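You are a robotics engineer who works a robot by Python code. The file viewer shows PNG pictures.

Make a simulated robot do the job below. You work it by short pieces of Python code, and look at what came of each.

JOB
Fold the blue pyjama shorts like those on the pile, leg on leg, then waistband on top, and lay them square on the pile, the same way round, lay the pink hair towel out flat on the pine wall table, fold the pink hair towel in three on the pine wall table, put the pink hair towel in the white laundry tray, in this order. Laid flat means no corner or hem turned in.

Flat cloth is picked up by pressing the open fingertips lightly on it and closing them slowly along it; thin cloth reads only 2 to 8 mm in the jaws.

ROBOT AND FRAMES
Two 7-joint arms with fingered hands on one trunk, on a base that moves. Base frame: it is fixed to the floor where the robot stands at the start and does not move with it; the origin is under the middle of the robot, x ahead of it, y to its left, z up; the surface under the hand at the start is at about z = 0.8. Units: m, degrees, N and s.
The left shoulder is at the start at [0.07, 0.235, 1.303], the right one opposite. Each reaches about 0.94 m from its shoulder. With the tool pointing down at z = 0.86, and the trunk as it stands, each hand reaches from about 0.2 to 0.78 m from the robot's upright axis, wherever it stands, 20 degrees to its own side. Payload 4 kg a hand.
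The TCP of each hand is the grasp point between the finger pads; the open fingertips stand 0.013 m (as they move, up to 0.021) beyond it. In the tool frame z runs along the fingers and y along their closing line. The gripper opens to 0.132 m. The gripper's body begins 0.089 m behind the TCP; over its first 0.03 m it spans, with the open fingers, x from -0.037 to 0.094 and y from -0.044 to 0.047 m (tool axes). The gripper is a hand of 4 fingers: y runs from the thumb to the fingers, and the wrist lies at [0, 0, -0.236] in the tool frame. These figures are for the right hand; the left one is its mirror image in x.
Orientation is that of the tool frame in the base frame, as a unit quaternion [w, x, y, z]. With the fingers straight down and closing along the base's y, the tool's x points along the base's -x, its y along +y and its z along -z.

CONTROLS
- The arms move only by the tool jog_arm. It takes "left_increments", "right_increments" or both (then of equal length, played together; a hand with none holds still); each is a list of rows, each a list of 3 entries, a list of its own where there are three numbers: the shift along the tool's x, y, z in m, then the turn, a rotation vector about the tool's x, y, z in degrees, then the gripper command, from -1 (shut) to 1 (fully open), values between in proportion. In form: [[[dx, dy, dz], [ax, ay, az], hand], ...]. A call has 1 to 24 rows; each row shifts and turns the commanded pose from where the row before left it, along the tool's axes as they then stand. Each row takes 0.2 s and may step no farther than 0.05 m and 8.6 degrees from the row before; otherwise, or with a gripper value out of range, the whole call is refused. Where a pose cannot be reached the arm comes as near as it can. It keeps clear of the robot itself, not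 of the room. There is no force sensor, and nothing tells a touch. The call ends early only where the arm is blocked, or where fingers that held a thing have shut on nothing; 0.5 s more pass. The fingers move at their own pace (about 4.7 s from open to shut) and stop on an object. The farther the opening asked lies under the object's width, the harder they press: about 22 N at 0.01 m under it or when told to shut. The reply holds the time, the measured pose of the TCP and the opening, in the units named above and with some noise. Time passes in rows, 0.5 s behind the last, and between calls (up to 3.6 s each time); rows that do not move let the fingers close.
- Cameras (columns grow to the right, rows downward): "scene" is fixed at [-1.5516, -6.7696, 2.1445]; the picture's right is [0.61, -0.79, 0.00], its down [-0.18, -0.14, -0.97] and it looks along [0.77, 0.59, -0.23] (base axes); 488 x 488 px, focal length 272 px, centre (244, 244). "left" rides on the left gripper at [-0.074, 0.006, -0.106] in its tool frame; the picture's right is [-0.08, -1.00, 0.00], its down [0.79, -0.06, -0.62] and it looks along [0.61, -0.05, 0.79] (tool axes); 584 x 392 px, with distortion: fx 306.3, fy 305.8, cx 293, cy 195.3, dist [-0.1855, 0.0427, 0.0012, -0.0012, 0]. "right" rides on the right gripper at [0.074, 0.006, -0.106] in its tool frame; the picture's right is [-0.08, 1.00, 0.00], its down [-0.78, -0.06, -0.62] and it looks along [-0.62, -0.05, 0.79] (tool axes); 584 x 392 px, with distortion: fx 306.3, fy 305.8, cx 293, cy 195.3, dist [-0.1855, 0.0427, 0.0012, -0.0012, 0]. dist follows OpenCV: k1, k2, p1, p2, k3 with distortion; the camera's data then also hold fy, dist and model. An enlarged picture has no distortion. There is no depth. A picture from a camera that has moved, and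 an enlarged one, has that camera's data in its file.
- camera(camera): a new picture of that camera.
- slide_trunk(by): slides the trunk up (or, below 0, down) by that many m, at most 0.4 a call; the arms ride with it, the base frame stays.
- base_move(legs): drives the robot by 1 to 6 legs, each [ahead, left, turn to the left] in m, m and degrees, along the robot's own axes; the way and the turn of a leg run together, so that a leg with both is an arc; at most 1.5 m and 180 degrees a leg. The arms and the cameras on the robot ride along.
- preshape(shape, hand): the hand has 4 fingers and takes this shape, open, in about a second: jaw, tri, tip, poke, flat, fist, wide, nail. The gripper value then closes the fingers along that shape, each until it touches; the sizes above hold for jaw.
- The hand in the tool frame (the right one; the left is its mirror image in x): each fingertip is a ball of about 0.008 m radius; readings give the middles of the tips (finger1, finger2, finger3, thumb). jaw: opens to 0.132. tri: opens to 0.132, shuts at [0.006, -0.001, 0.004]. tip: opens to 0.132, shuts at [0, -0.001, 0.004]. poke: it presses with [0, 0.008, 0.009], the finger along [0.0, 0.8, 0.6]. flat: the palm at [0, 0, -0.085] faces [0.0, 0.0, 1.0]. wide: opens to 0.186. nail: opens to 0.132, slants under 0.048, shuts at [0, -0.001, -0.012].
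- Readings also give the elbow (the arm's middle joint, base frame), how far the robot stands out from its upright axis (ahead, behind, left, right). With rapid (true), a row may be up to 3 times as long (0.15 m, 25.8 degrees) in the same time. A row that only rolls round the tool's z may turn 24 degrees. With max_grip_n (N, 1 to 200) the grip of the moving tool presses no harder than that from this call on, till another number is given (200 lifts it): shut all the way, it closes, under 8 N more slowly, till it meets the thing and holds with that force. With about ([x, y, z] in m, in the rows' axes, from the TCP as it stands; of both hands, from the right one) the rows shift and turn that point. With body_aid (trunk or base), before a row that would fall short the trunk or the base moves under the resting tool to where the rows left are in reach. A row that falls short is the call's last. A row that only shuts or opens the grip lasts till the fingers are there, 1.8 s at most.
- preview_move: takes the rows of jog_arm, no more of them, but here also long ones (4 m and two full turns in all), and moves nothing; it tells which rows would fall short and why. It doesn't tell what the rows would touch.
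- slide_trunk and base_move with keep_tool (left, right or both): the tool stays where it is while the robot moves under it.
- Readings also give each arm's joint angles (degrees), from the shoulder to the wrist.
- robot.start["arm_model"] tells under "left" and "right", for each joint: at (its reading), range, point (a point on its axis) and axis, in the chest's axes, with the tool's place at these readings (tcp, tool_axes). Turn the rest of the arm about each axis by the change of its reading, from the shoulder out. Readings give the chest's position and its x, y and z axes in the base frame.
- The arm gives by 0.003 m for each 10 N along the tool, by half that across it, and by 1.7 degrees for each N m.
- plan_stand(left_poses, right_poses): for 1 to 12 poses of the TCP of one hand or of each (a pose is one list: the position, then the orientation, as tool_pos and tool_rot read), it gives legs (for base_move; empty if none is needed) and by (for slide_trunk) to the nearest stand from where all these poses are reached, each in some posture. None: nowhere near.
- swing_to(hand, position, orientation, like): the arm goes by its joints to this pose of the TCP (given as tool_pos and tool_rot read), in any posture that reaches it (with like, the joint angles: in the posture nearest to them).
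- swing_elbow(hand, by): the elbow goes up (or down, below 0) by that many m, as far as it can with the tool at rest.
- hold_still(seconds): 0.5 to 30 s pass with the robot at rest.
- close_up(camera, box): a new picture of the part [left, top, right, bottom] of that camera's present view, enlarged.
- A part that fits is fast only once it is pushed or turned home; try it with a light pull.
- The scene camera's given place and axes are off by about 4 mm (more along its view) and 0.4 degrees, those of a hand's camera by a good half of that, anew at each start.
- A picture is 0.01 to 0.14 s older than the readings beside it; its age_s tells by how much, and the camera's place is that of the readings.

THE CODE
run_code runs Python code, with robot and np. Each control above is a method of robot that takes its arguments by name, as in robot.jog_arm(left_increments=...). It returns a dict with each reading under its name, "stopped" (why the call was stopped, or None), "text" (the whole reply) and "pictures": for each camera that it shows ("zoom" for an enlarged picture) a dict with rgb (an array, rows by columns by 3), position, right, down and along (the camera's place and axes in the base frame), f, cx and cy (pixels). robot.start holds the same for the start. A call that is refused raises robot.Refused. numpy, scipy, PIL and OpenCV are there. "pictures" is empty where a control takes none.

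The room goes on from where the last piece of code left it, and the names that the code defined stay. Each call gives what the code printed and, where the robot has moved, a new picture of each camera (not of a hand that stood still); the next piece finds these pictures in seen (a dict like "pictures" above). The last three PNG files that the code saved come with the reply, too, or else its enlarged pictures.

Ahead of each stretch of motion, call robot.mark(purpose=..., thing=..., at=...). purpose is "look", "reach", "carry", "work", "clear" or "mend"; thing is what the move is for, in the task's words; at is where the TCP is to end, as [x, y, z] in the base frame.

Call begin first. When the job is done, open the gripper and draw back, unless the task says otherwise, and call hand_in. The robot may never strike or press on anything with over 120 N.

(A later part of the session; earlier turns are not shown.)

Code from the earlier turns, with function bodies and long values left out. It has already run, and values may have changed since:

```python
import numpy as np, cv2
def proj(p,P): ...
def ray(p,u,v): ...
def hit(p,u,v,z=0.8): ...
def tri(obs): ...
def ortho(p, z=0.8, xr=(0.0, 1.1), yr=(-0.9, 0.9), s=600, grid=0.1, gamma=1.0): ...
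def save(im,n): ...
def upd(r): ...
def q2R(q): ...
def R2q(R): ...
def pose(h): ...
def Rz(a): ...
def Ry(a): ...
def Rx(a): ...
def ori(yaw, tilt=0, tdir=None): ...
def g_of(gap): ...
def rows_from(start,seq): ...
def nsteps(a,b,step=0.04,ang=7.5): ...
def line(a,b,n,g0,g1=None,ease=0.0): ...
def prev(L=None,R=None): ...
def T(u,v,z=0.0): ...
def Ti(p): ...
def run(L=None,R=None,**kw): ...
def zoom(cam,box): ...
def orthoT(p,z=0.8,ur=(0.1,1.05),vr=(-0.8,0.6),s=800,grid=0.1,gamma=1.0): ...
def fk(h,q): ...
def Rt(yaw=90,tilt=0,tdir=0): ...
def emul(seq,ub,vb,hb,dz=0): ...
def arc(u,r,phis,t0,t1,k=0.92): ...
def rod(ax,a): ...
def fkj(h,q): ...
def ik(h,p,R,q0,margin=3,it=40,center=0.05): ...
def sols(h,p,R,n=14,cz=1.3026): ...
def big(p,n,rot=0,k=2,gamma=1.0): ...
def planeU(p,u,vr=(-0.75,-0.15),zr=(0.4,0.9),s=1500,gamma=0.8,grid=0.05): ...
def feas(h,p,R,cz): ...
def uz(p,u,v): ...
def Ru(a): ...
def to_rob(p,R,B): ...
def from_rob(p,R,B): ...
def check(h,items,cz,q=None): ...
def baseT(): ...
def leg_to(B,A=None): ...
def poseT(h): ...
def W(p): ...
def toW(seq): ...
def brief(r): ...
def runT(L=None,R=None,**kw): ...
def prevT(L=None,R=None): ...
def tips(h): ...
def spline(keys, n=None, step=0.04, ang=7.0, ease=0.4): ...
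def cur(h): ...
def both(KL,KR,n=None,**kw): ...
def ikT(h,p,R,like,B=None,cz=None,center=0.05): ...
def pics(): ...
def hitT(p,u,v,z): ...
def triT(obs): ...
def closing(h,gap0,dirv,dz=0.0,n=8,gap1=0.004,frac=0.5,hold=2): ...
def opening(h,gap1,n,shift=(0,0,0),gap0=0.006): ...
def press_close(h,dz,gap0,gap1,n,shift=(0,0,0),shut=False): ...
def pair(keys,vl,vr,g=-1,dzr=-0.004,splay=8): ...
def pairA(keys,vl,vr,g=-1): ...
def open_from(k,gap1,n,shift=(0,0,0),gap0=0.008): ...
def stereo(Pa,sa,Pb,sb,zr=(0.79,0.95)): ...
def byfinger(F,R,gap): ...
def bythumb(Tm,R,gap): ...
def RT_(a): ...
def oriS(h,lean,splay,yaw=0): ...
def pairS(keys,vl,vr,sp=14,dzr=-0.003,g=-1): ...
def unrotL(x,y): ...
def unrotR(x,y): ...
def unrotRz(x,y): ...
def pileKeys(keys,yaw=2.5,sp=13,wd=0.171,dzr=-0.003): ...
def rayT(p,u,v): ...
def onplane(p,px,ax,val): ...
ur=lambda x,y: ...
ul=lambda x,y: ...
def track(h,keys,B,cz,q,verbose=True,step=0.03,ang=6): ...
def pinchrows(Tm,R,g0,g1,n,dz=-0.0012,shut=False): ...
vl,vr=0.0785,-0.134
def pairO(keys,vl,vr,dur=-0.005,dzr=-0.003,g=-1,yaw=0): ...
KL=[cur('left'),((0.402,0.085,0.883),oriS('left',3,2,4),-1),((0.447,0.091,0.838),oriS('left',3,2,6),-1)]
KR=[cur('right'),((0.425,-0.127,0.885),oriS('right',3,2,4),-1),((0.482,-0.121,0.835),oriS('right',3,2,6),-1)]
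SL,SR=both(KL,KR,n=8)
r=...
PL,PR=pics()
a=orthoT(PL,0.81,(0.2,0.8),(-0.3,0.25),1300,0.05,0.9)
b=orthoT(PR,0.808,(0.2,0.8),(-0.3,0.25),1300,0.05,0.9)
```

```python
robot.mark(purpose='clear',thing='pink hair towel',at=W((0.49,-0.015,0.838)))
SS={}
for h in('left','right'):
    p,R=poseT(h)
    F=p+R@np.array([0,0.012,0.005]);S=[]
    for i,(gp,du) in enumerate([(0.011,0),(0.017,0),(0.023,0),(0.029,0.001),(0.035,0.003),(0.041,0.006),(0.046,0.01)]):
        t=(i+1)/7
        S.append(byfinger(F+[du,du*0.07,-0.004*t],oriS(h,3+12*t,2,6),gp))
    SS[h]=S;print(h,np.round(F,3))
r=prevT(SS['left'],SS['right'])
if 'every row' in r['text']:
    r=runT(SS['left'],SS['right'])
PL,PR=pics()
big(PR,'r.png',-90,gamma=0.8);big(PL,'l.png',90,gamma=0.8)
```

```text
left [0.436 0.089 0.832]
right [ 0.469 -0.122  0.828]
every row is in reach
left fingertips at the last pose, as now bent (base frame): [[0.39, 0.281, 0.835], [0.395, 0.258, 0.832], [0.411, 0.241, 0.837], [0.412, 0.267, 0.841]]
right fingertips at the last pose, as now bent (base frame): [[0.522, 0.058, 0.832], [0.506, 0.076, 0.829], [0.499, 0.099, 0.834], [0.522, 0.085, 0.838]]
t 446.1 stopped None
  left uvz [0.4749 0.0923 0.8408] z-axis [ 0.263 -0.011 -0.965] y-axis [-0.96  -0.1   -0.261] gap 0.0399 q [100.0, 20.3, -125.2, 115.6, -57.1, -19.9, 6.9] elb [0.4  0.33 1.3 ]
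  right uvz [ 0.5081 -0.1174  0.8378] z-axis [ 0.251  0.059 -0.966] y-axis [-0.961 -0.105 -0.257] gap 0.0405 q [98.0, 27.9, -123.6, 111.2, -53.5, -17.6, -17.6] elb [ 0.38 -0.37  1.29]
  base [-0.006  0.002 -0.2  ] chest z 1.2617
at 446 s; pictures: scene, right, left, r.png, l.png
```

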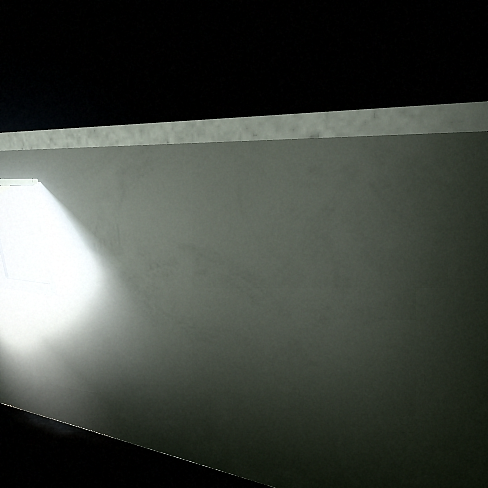

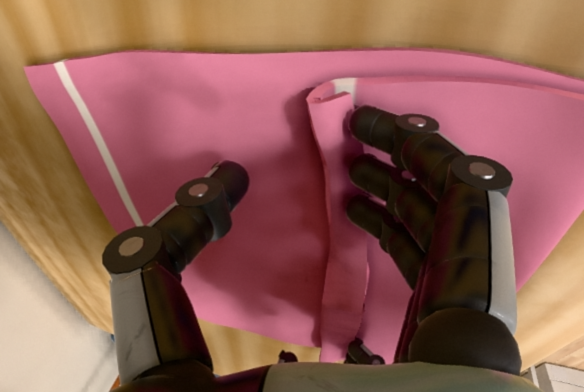

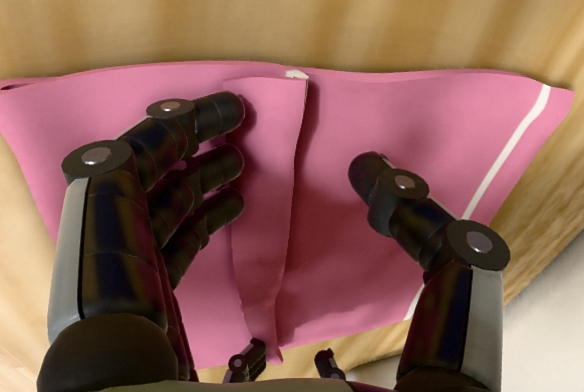

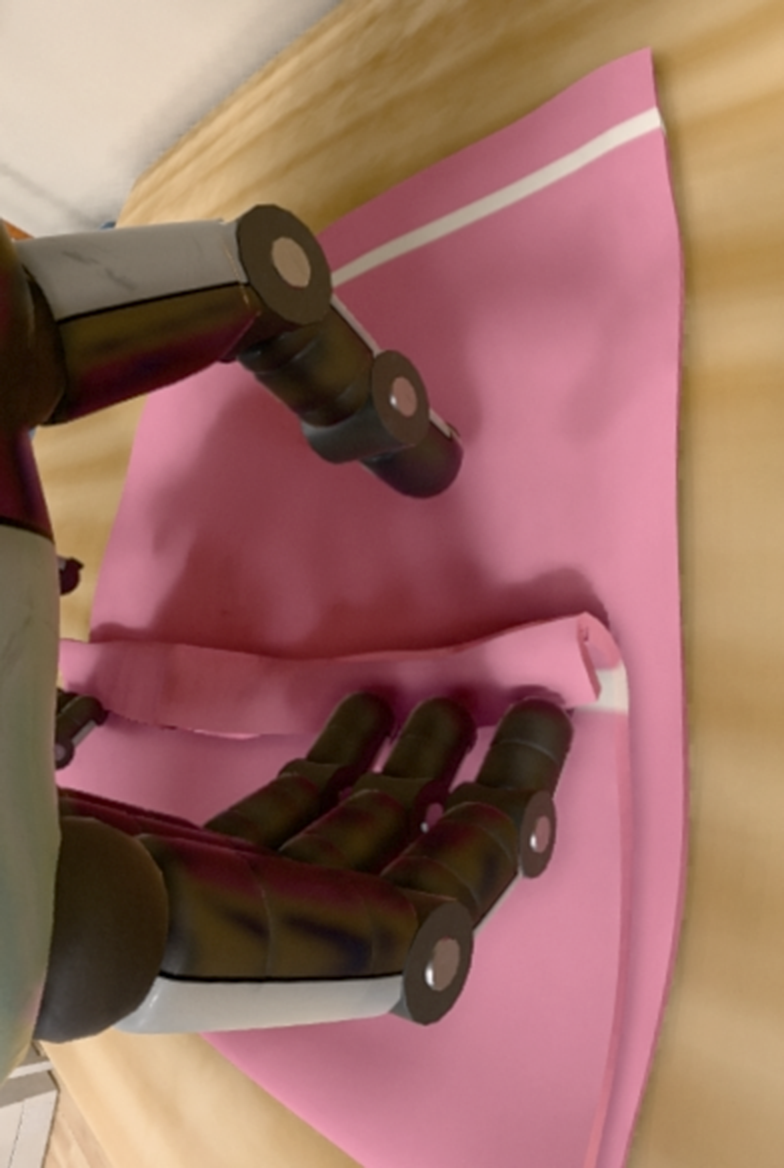

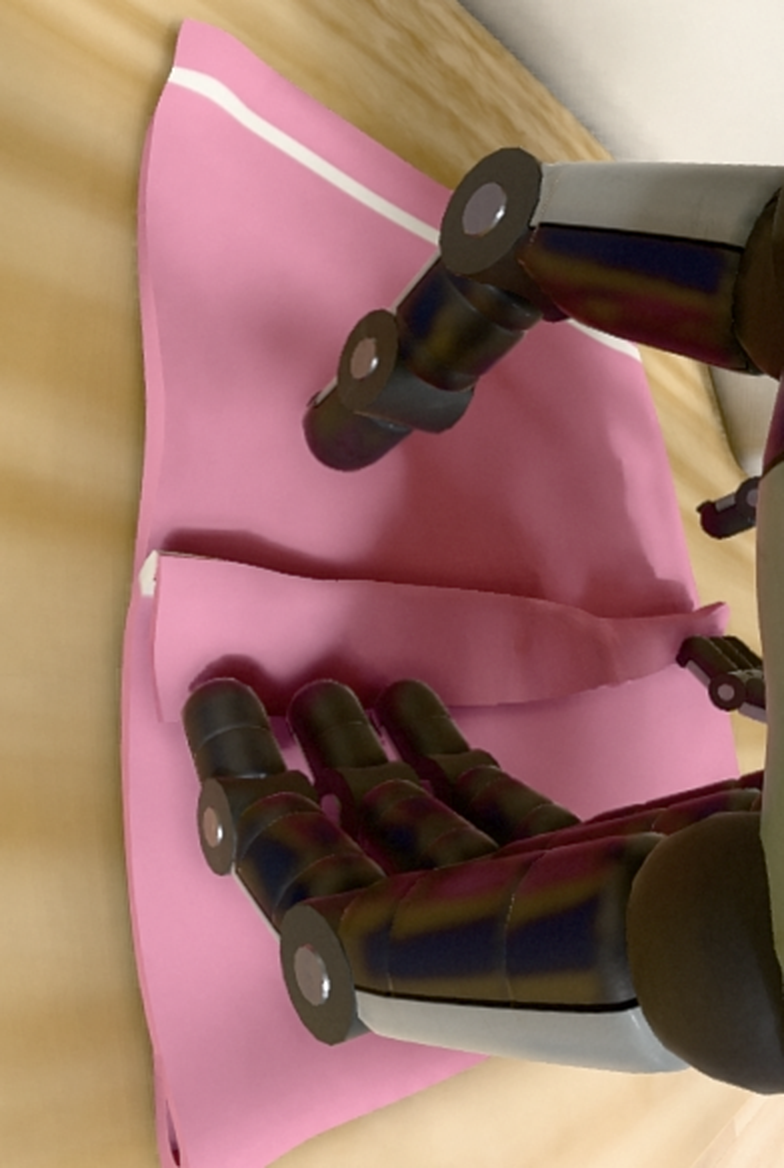

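```python
zr=zoom('right',[280,50,420,200]);zl=zoom('left',[190,40,330,190])
big(zr,'z.png',-90,gamma=0.9);big(zl,'z2.png',90,gamma=0.9)
print(tips('left'),tips('right'))
a=orthoT(PL,0.818,(0.3,0.75),(-0.25,0.2),1700,0.05,0.9);b=orthoT(PR,0.815,(0.3,0.75),(-0.25,0.2),1700,0.05,0.9)
save(np.hstack([a,b]),'o.png')
```

```text
[[0.4467 0.1136 0.8272]
 [0.4484 0.0897 0.8285]
 [0.4506 0.0666 0.8278]
 [0.5047 0.0957 0.845 ]] [[ 0.4847 -0.1433  0.8235]
 [ 0.4816 -0.1202  0.8257]
 [ 0.4785 -0.0968  0.8263]
 [ 0.538  -0.1144  0.8414]]
at 446 s; pictures: z.png, z2.png, o.png
```

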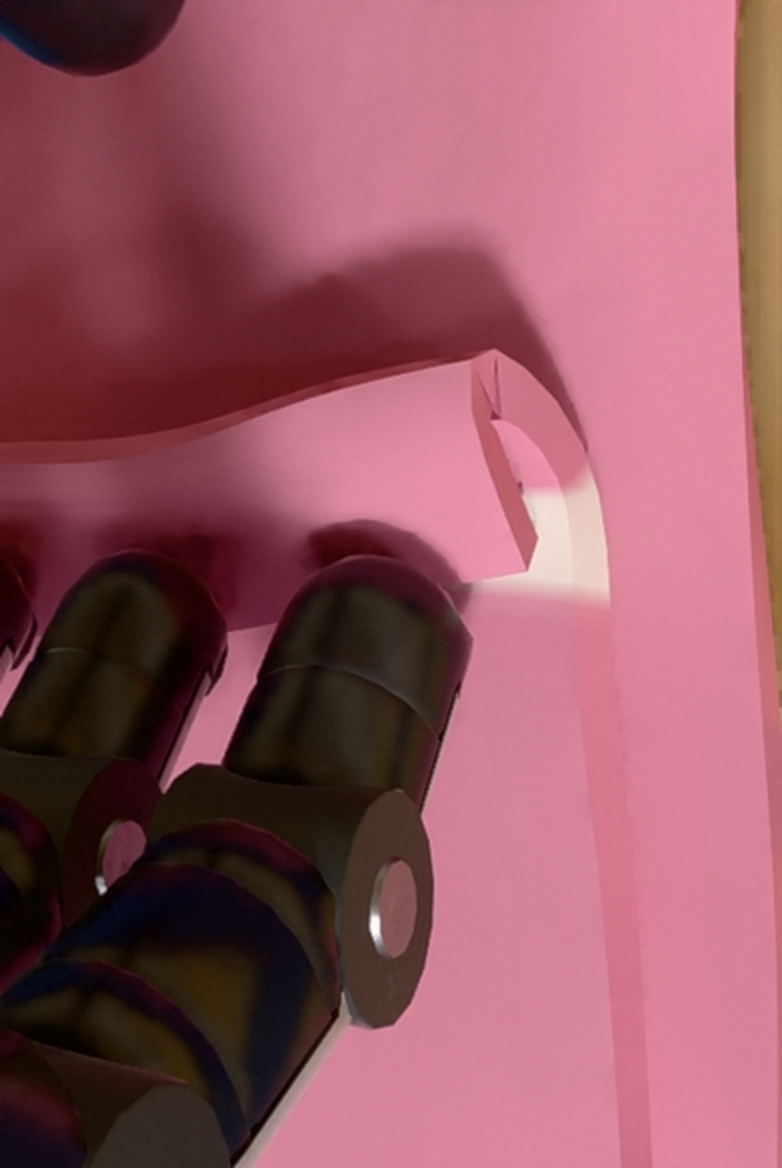

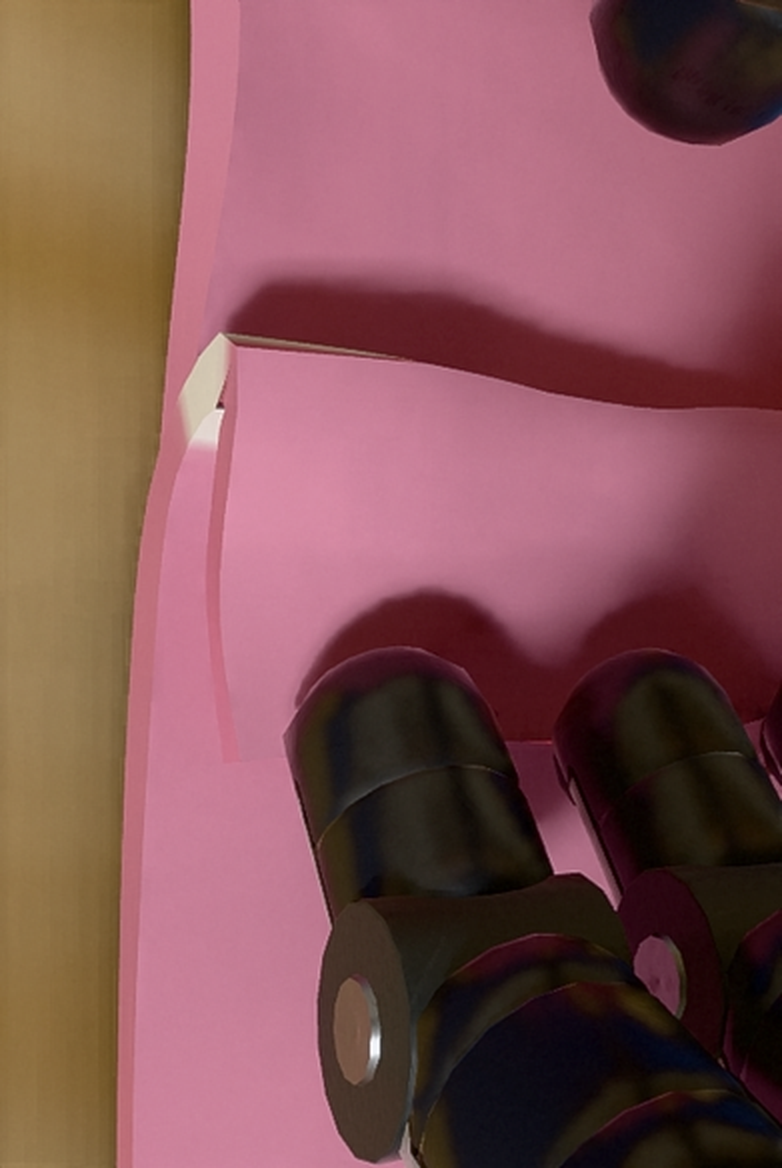

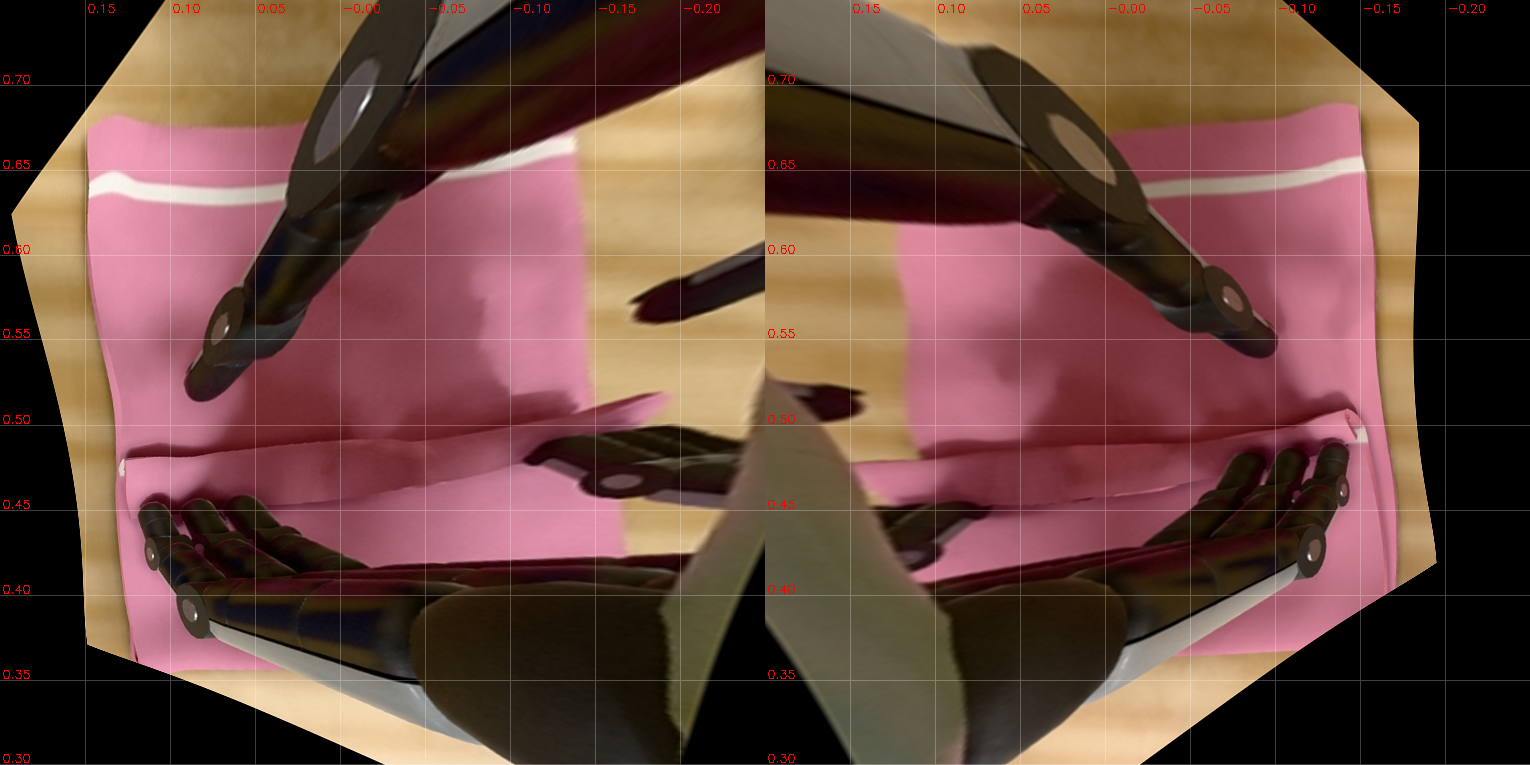

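```python
robot.mark(purpose='work',thing='pink hair towel (stroke the hem out)',at=W((0.515,-0.012,0.838)))
SS={}
for h in('left','right'):
    p,R=poseT(h);g=g_of(0.046)
    a=(p+[0.002,0,-0.002],R,g);b=(p+[0.028,0.002,-0.002],R,g)
    SS[h]=[a]+line(a,b,5,g)
r=runT(SS['left'],SS['right'])
PL,PR=pics()
zr=zoom('right',[240,50,400,220]);zl=zoom('left',[200,40,360,210])
big(zr,'z.png',-90,gamma=0.9);big(zl,'z2.png',90,gamma=0.9)
a=orthoT(PL,0.818,(0.3,0.75),(-0.25,0.2),1700,0.05,0.9);b=orthoT(PR,0.815,(0.3,0.75),(-0.25,0.2),1700,0.05,0.9)
save(np.hstack([a,b]),'o.png')
```

```text
t 447.9 stopped None
  left uvz [0.5023 0.0947 0.8387] z-axis [ 0.261 -0.011 -0.965] y-axis [-0.961 -0.1   -0.258] gap 0.0452 q [99.6, 20.6, -125.0, 110.6, -55.7, -17.4, 2.2] elb [0.4  0.33 1.3 ]
  right uvz [ 0.5359 -0.1161  0.8361] z-axis [ 0.251  0.059 -0.966] y-axis [-0.961 -0.105 -0.257] gap 0.0454 q [98.1, 26.2, -123.9, 105.6, -52.0, -14.4, -20.7] elb [ 0.39 -0.37  1.29]
  base [-0.006  0.002 -0.2  ] chest z 1.2616
at 448 s; pictures: scene, right, left, z.png, z2.png, o.png
```

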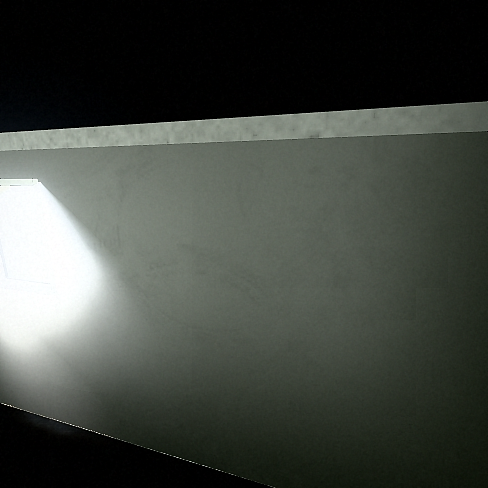

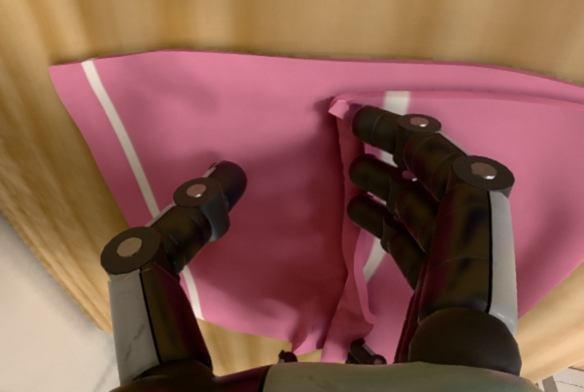

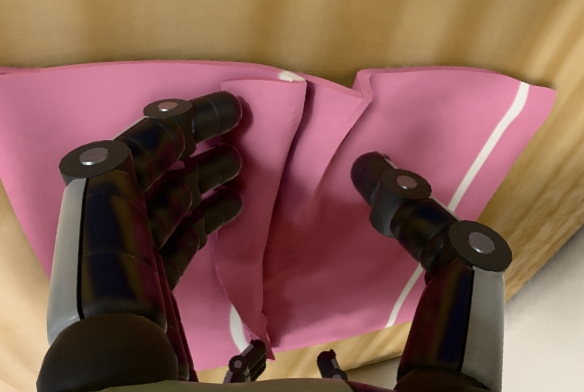

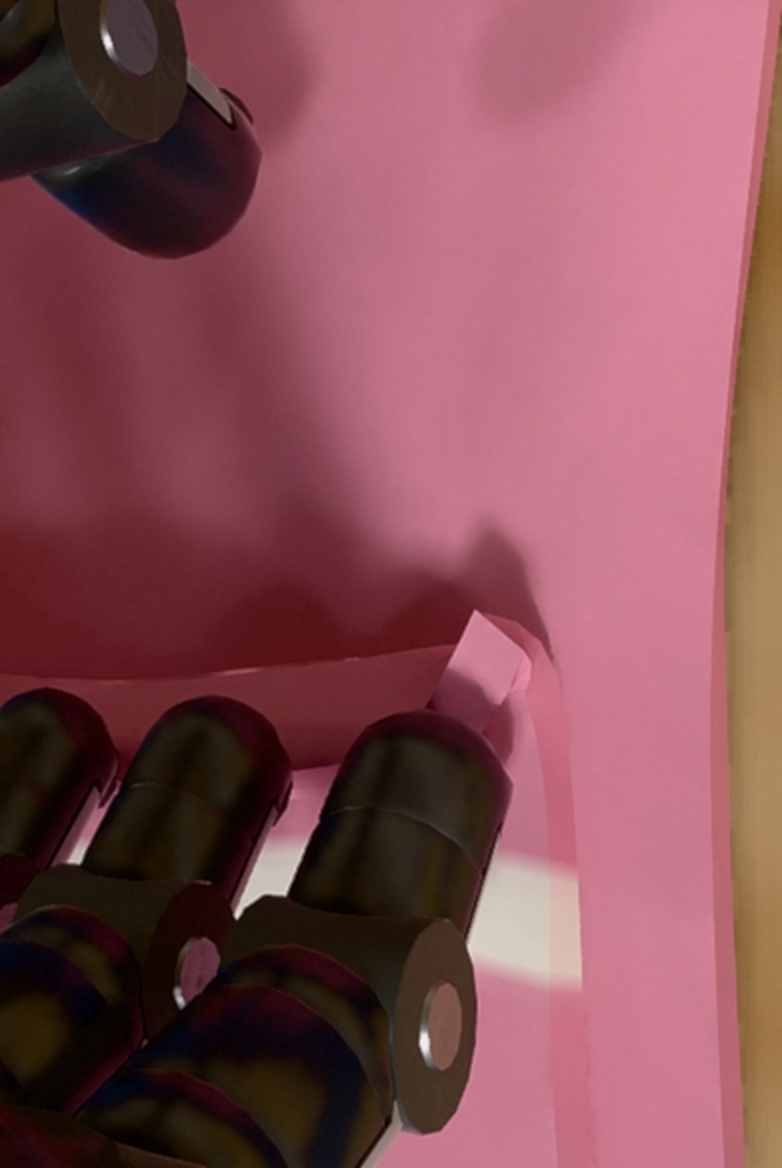

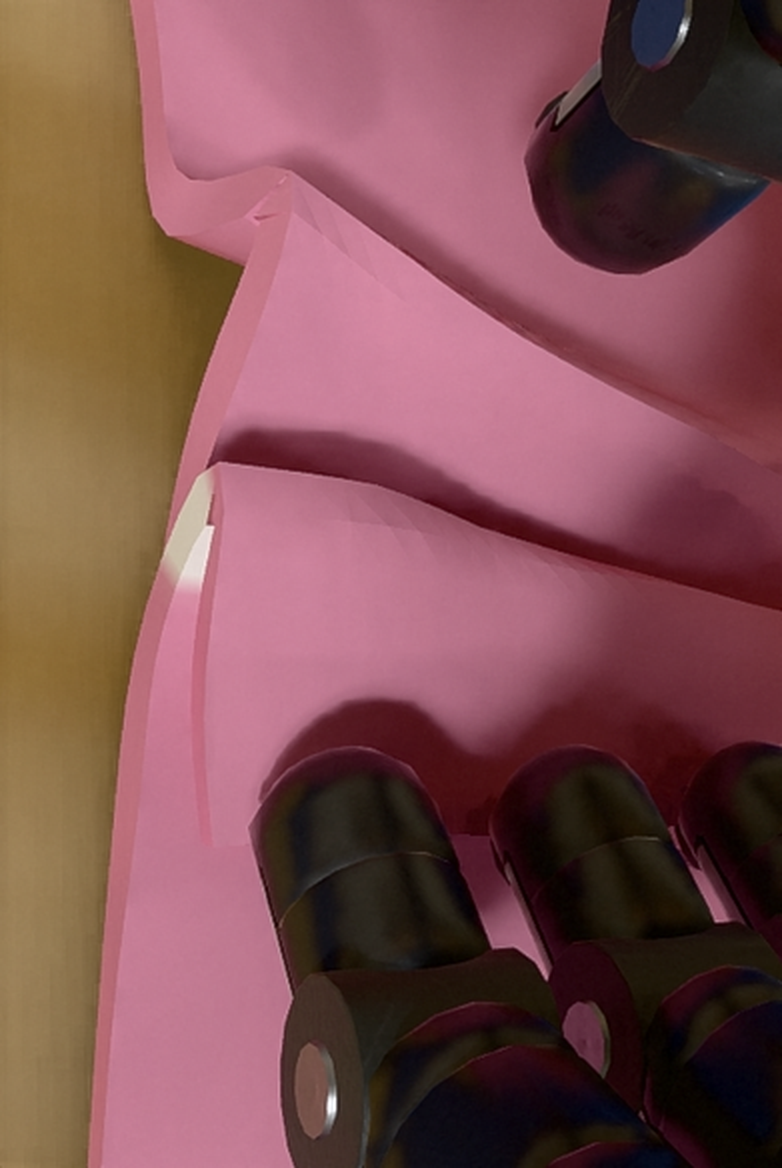

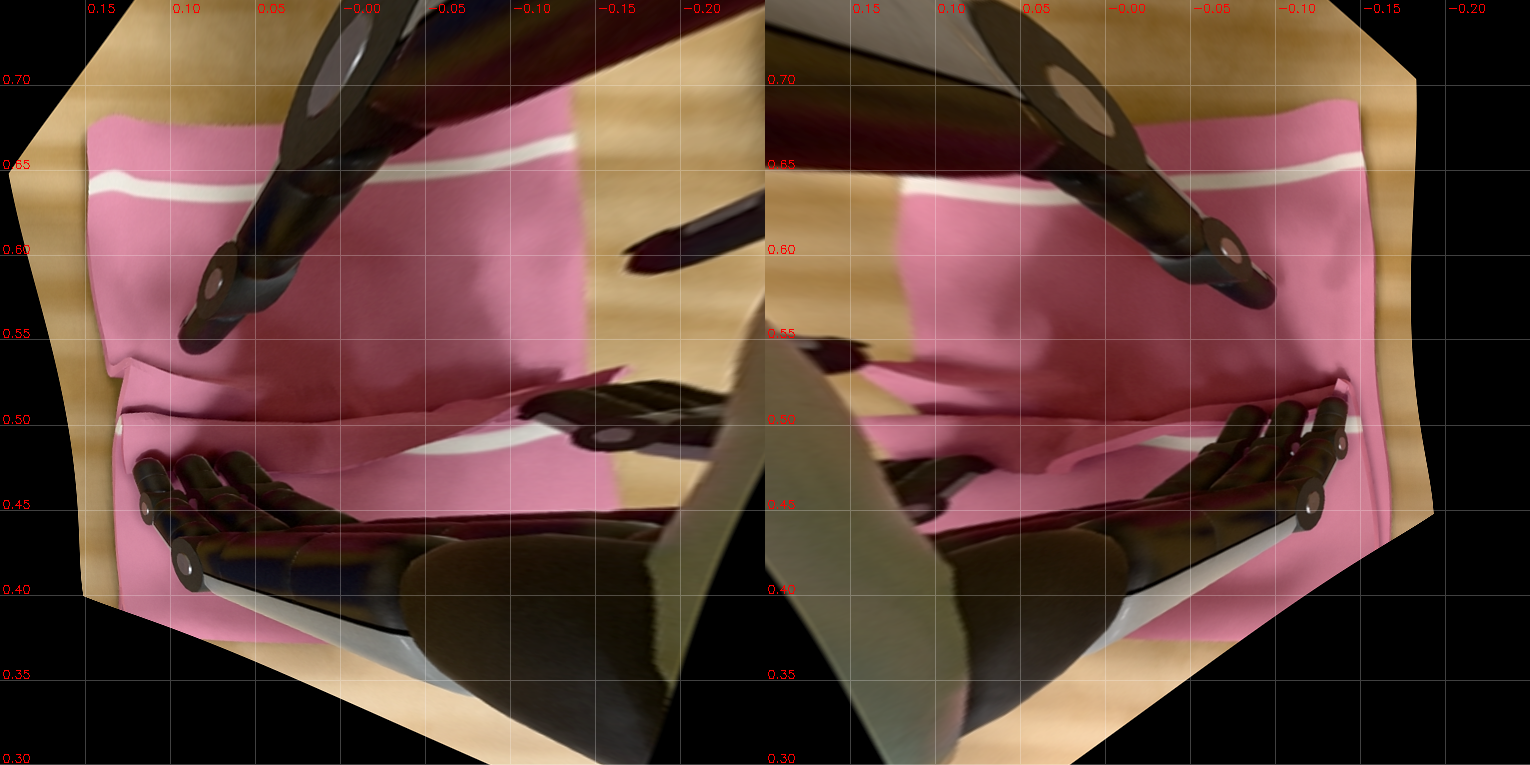

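```python
robot.mark(purpose='mend',thing='pink hair towel (turned hem)',at=W((0.52,-0.012,0.838)))
g=g_of(0.046)
p,R=poseT('left');SL=line((p,R),(p+[-0.028,-0.002,0],R),6,g)
p,R=poseT('right');SR=line((p,R),(p+[0.024,0.001,0.0],R),6,g)
r=runT(SL,SR)
PL,PR=pics()
zr=zoom('right',[240,50,420,300]);zl=zoom('left',[200,40,380,300])
big(zr,'z.png',-90,gamma=0.9);big(zl,'z2.png',90,gamma=0.9)
a=orthoT(PL,0.818,(0.3,0.75),(-0.25,0.2),1700,0.05,0.9);b=orthoT(PR,0.815,(0.3,0.75),(-0.25,0.2),1700,0.05,0.9)
save(np.hstack([a,b]),'o.png')
```

```text
t 449.7 stopped None
  left uvz [0.4751 0.0932 0.8389] z-axis [ 0.263 -0.011 -0.965] y-axis [-0.96  -0.1   -0.261] gap 0.0452 q [99.4, 20.6, -124.8, 115.4, -57.4, -20.2, 6.5] elb [0.4  0.33 1.3 ]
  right uvz [ 0.5602 -0.1145  0.8367] z-axis [ 0.251  0.059 -0.966] y-axis [-0.961 -0.105 -0.257] gap 0.046 q [97.6, 25.0, -123.4, 100.6, -51.6, -11.8, -23.4] elb [ 0.39 -0.36  1.29]
  base [-0.006  0.002 -0.2  ] chest z 1.2616
at 450 s; pictures: scene, right, left, z.png, z2.png, o.png
```

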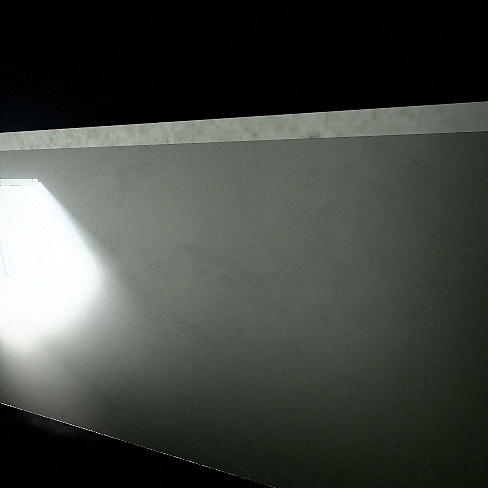

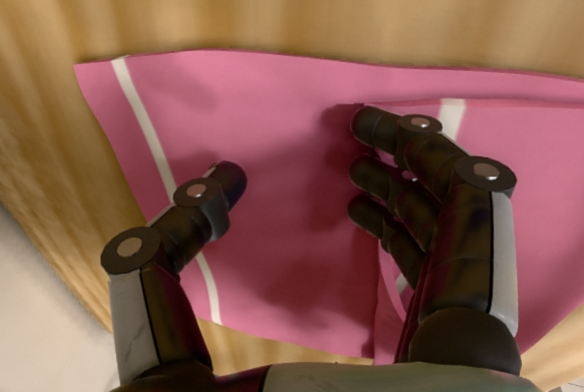

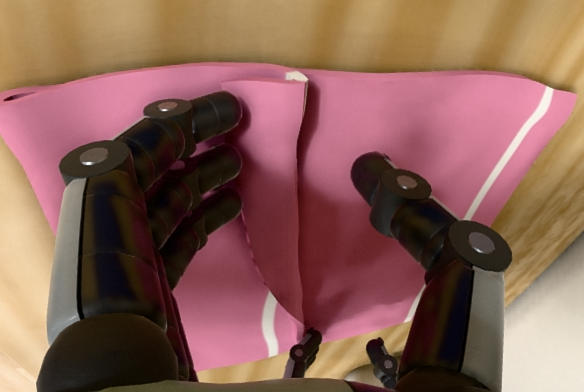

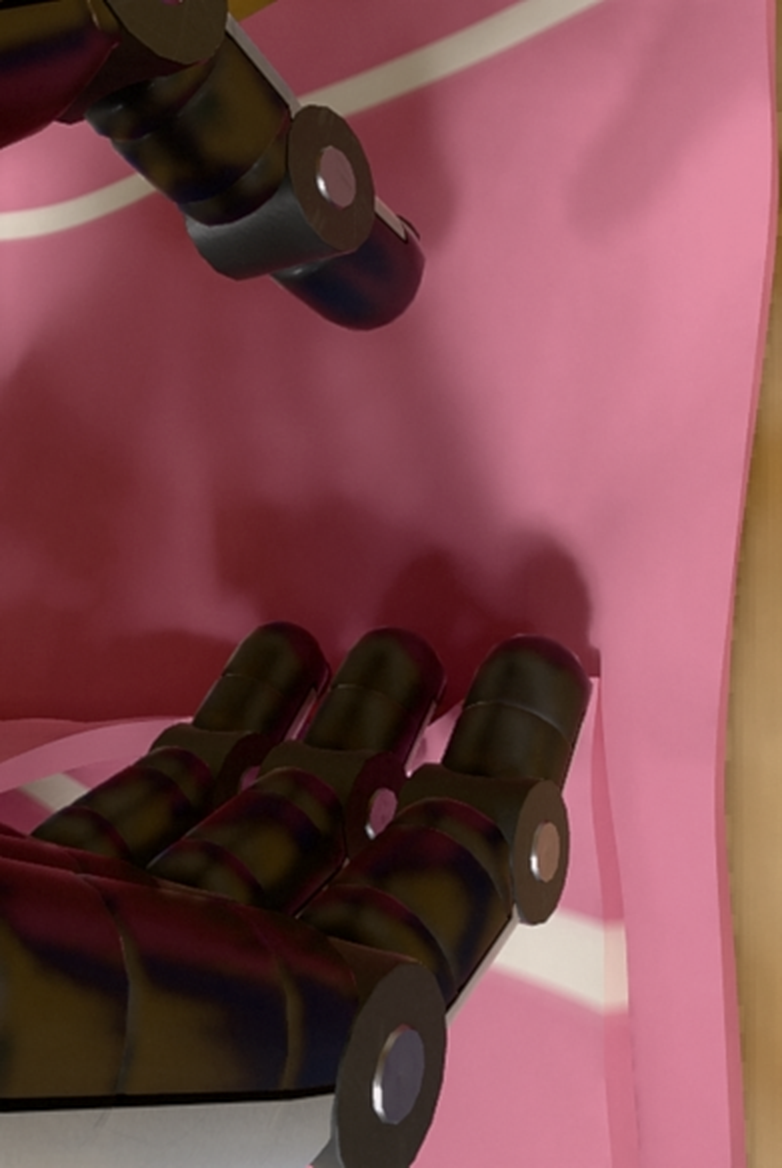

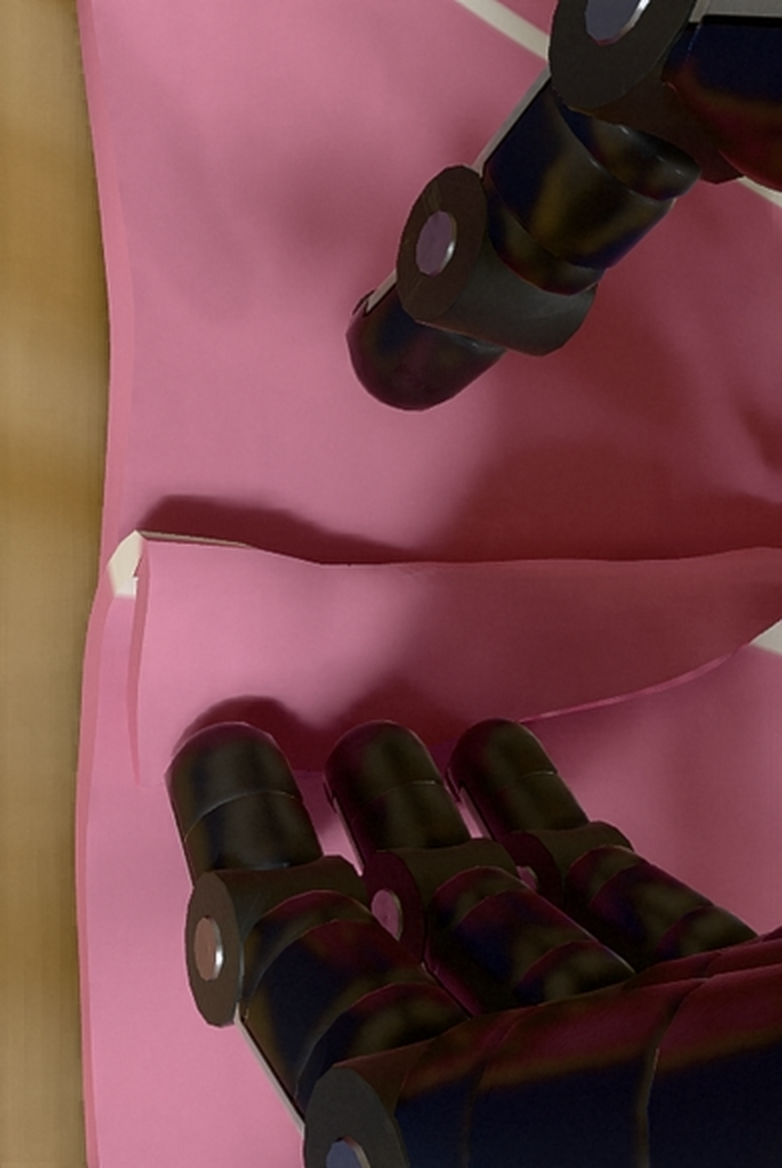

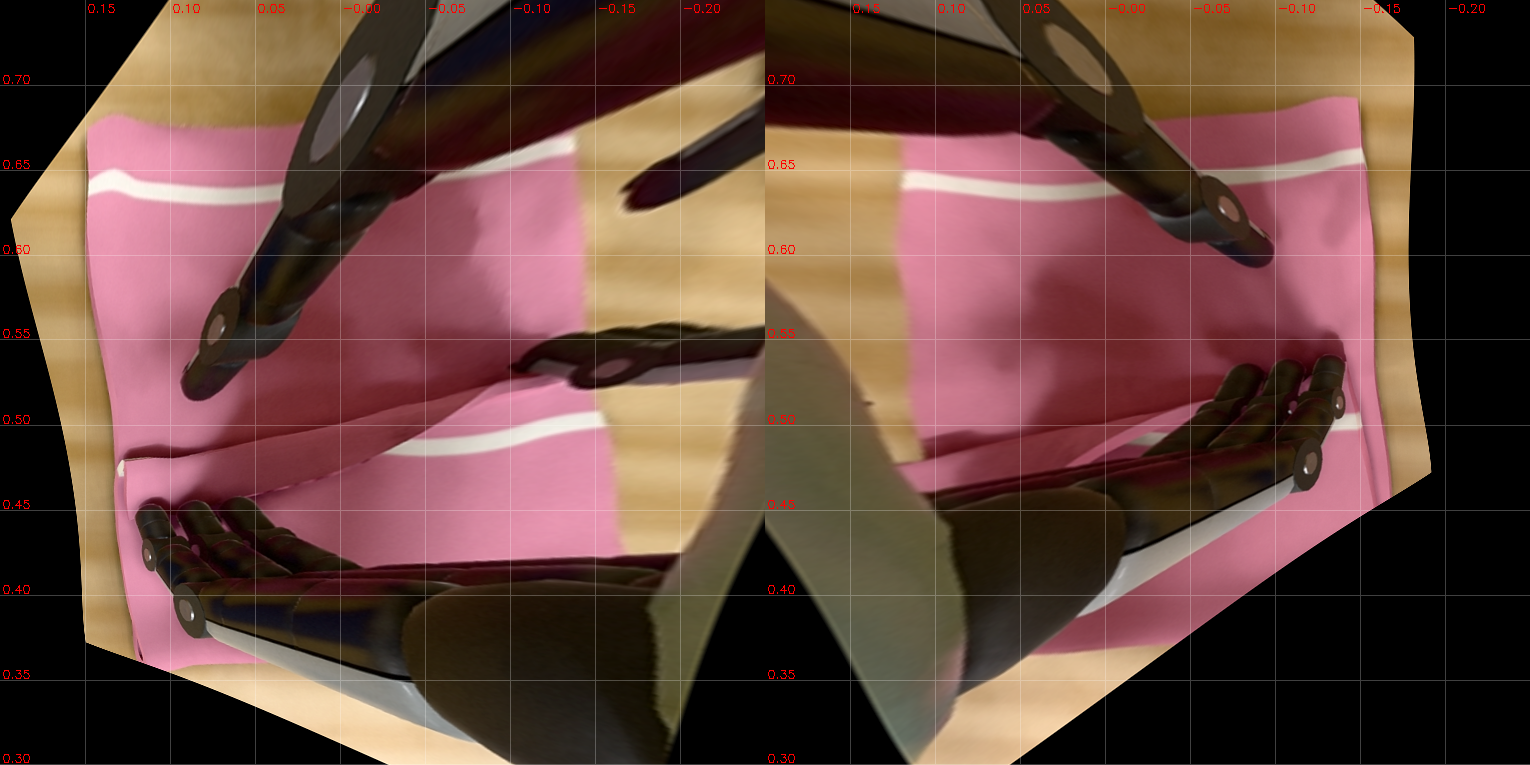

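```python
robot.mark(purpose='mend',thing='pink hair towel (turned hem)',at=W((0.52,-0.03,0.87)))
g=g_of(0.046)
p,R=poseT('left');KL=[cur('left'),(p+[0,-0.004,0.018],R,g),(p+[0.005,-0.03,0.04],oriS('left',12,4,6),g_of(0.035))]
p,R=poseT('right');KR=[cur('right'),(p+[0.004,0,0.015],R,g),((0.63,-0.125,0.885),oriS('right',8,3,5),g_of(0.051))]
SL,SR=both(KL,KR,n=5)
r=prevT(SL,SR)
if 'every row' in r['text']:
    r=runT(SL,SR)
PL,PR=pics()
big(PL,'l.png',90,gamma=0.8);big(PR,'r.png',-90,gamma=0.8)
a=orthoT(PL,0.815,(0.3,0.75),(-0.25,0.2),1700,0.05,0.9);b=orthoT(PR,0.812,(0.3,0.75),(-0.25,0.2),1700,0.05,0.9)
save(np.hstack([a,b]),'o.png')
```

```text
every row is in reach
left fingertips at the last pose, as now bent (base frame): [[0.385, 0.244, 0.866], [0.396, 0.223, 0.867], [0.406, 0.203, 0.868], [0.451, 0.253, 0.882]]
right fingertips at the last pose, as now bent (base frame): [[0.614, 0.086, 0.874], [0.604, 0.106, 0.875], [0.593, 0.127, 0.876], [0.66, 0.135, 0.885]]
t 451.7 stopped None
  left uvz [0.4802 0.0626 0.8791] z-axis [ 0.21  -0.049 -0.976] y-axis [-0.973 -0.102 -0.205] gap 0.0361 q [103.5, 19.3, -120.6, 114.4, -58.8, -11.1, 7.6] elb [0.4  0.32 1.32]
  right uvz [ 0.6304 -0.1254  0.8839] z-axis [ 0.136  0.061 -0.989] y-axis [-0.986 -0.088 -0.141] gap 0.0502 q [100.7, 20.2, -121.3, 81.0, -57.0, 8.6, -32.9] elb [ 0.4  -0.33  1.31]
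  base [-0.006  0.002 -0.2  ] chest z 1.2611
at 452 s; pictures: scene, right, left, l.png, r.png, o.png
```

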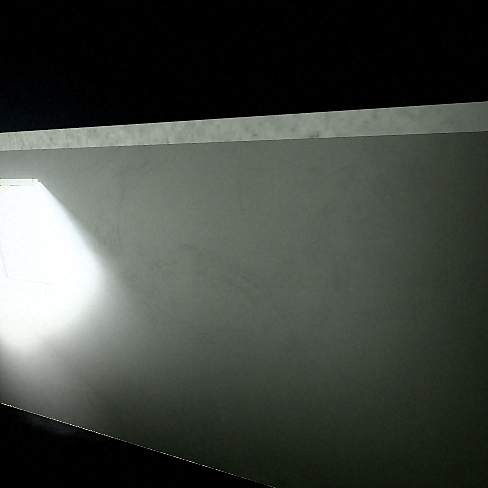

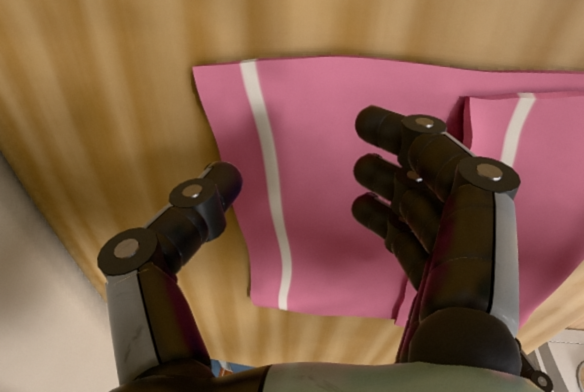

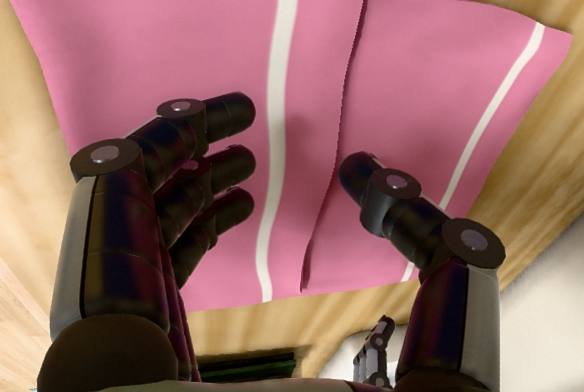

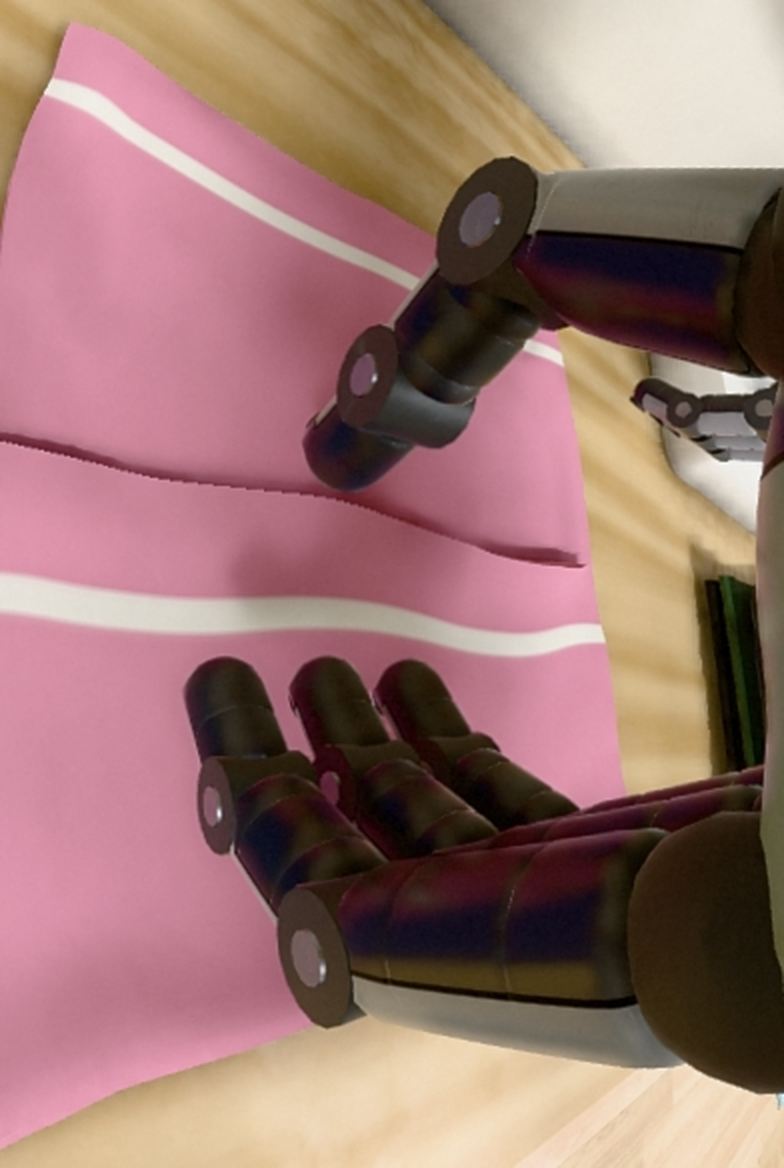

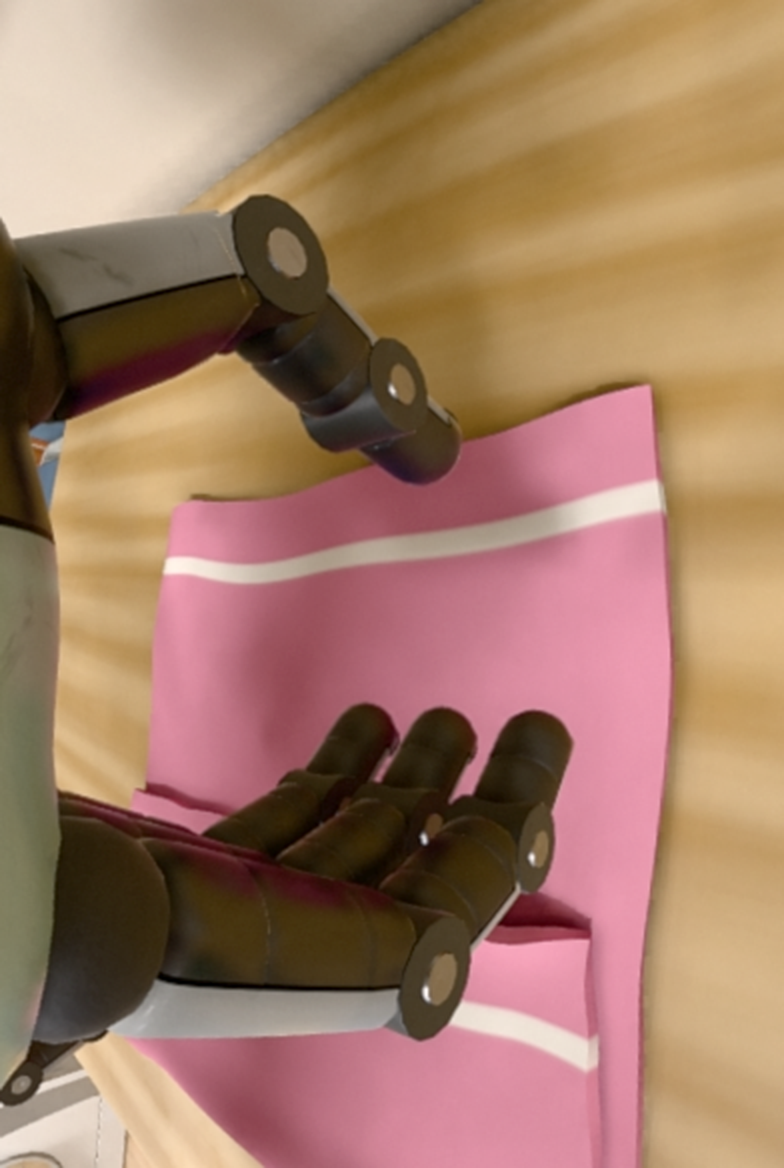

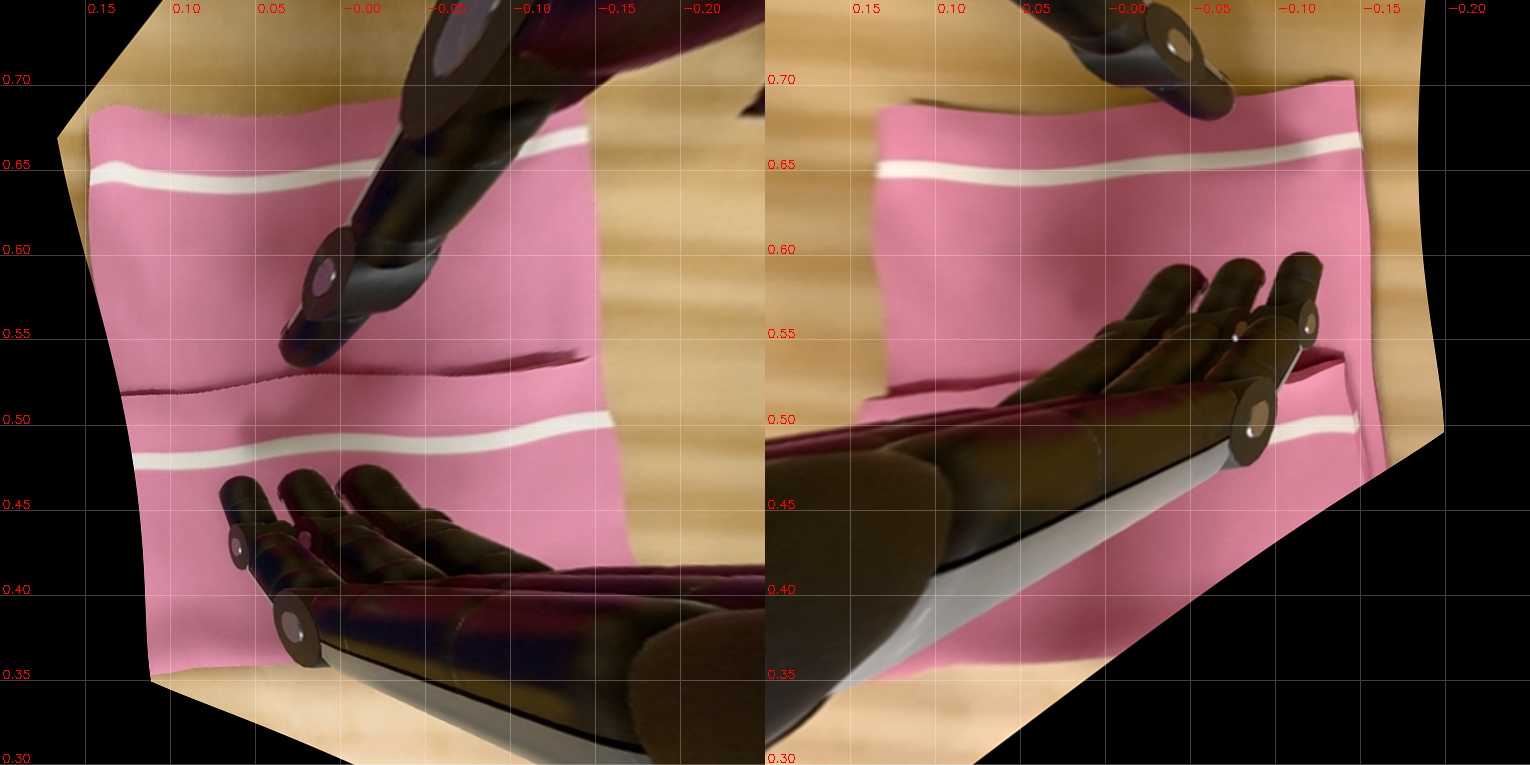

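```python
robot.mark(purpose='reach',thing='pink hair towel (far corners)',at=W((0.675,0.0,0.817)))
RLf=oriS('left',0,0,0);RRf=oriS('right',0,0,5)
FL=np.array([0.634,0.106,0.8135]);FR=np.array([0.648,-0.113,0.8105])
kl=byfinger(FL,RLf,0.052);kr=byfinger(FR,RRf,0.052);print(kl[0],kr[0])
KL=[cur('left'),((0.60,0.095,0.878),oriS('left',5,1,2),kl[2]),(kl[0]+[-0.004,0,0.028],RLf,kl[2]),(kl[0]+[0,0,0.012],RLf,kl[2])]
KR=[cur('right'),((0.66,-0.117,0.865),oriS('right',3,1,5),kr[2]),(kr[0]+[-0.002,0,0.028],RRf,kr[2]),(kr[0]+[0,0,0.012],RRf,kr[2])]
SL,SR=both(KL,KR,n=9)
SL+=line(SL[-1],kl,3,kl[2]);SR+=line(SR[-1],kr,3,kr[2])
r=prevT(SL,SR)
if 'every row' in r['text']:
    r=runT(SL,SR)
print(tips('left'),tips('right'))
zr=zoom('right',[190,50,420,250]);zl=zoom('left',[170,40,400,240])
big(zr,'z.png',-90,gamma=0.7);big(zl,'z2.png',90,gamma=0.7)
```

```text
[0.668  0.106  0.8185] [ 0.68187062 -0.1100367   0.8155    ]
every row is in reach
left fingertips at the last pose, as now bent (base frame): [[0.547, 0.36, 0.814], [0.556, 0.339, 0.814], [0.564, 0.317, 0.814], [0.604, 0.358, 0.816]]
right fingertips at the last pose, as now bent (base frame): [[0.653, 0.118, 0.811], [0.643, 0.138, 0.811], [0.632, 0.159, 0.811], [0.703, 0.169, 0.812]]
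t 454.5 stopped None
  left uvz [0.6682 0.1056 0.8203] z-axis [-0.001  0.002 -1.   ] y-axis [-1.    -0.     0.001] gap 0.0513 q [89.3, 1.3, -127.3, 44.3, -61.4, 25.0, -40.0] elb [0.41 0.22 1.24]
  right uvz [ 0.6834 -0.1094  0.816 ] z-axis [-0.     0.007 -1.   ] y-axis [-0.996 -0.086 -0.   ] gap 0.0517 q [87.2, -3.0, -132.0, 34.6, -60.2, 31.5, -47.8] elb [ 0.41 -0.19  1.22]
  base [-0.006  0.003 -0.2  ] chest z 1.2613
[[0.6353 0.129  0.8157]
 [0.6347 0.1058 0.8144]
 [0.6353 0.082  0.8149]
 [0.7031 0.1049 0.8176]] [[ 0.6512 -0.1356  0.8108]
 [ 0.6494 -0.1125  0.8109]
 [ 0.6471 -0.089   0.8113]
 [ 0.7183 -0.106   0.8123]]
at 454 s; pictures: scene, right, left, z.png, z2.png
```

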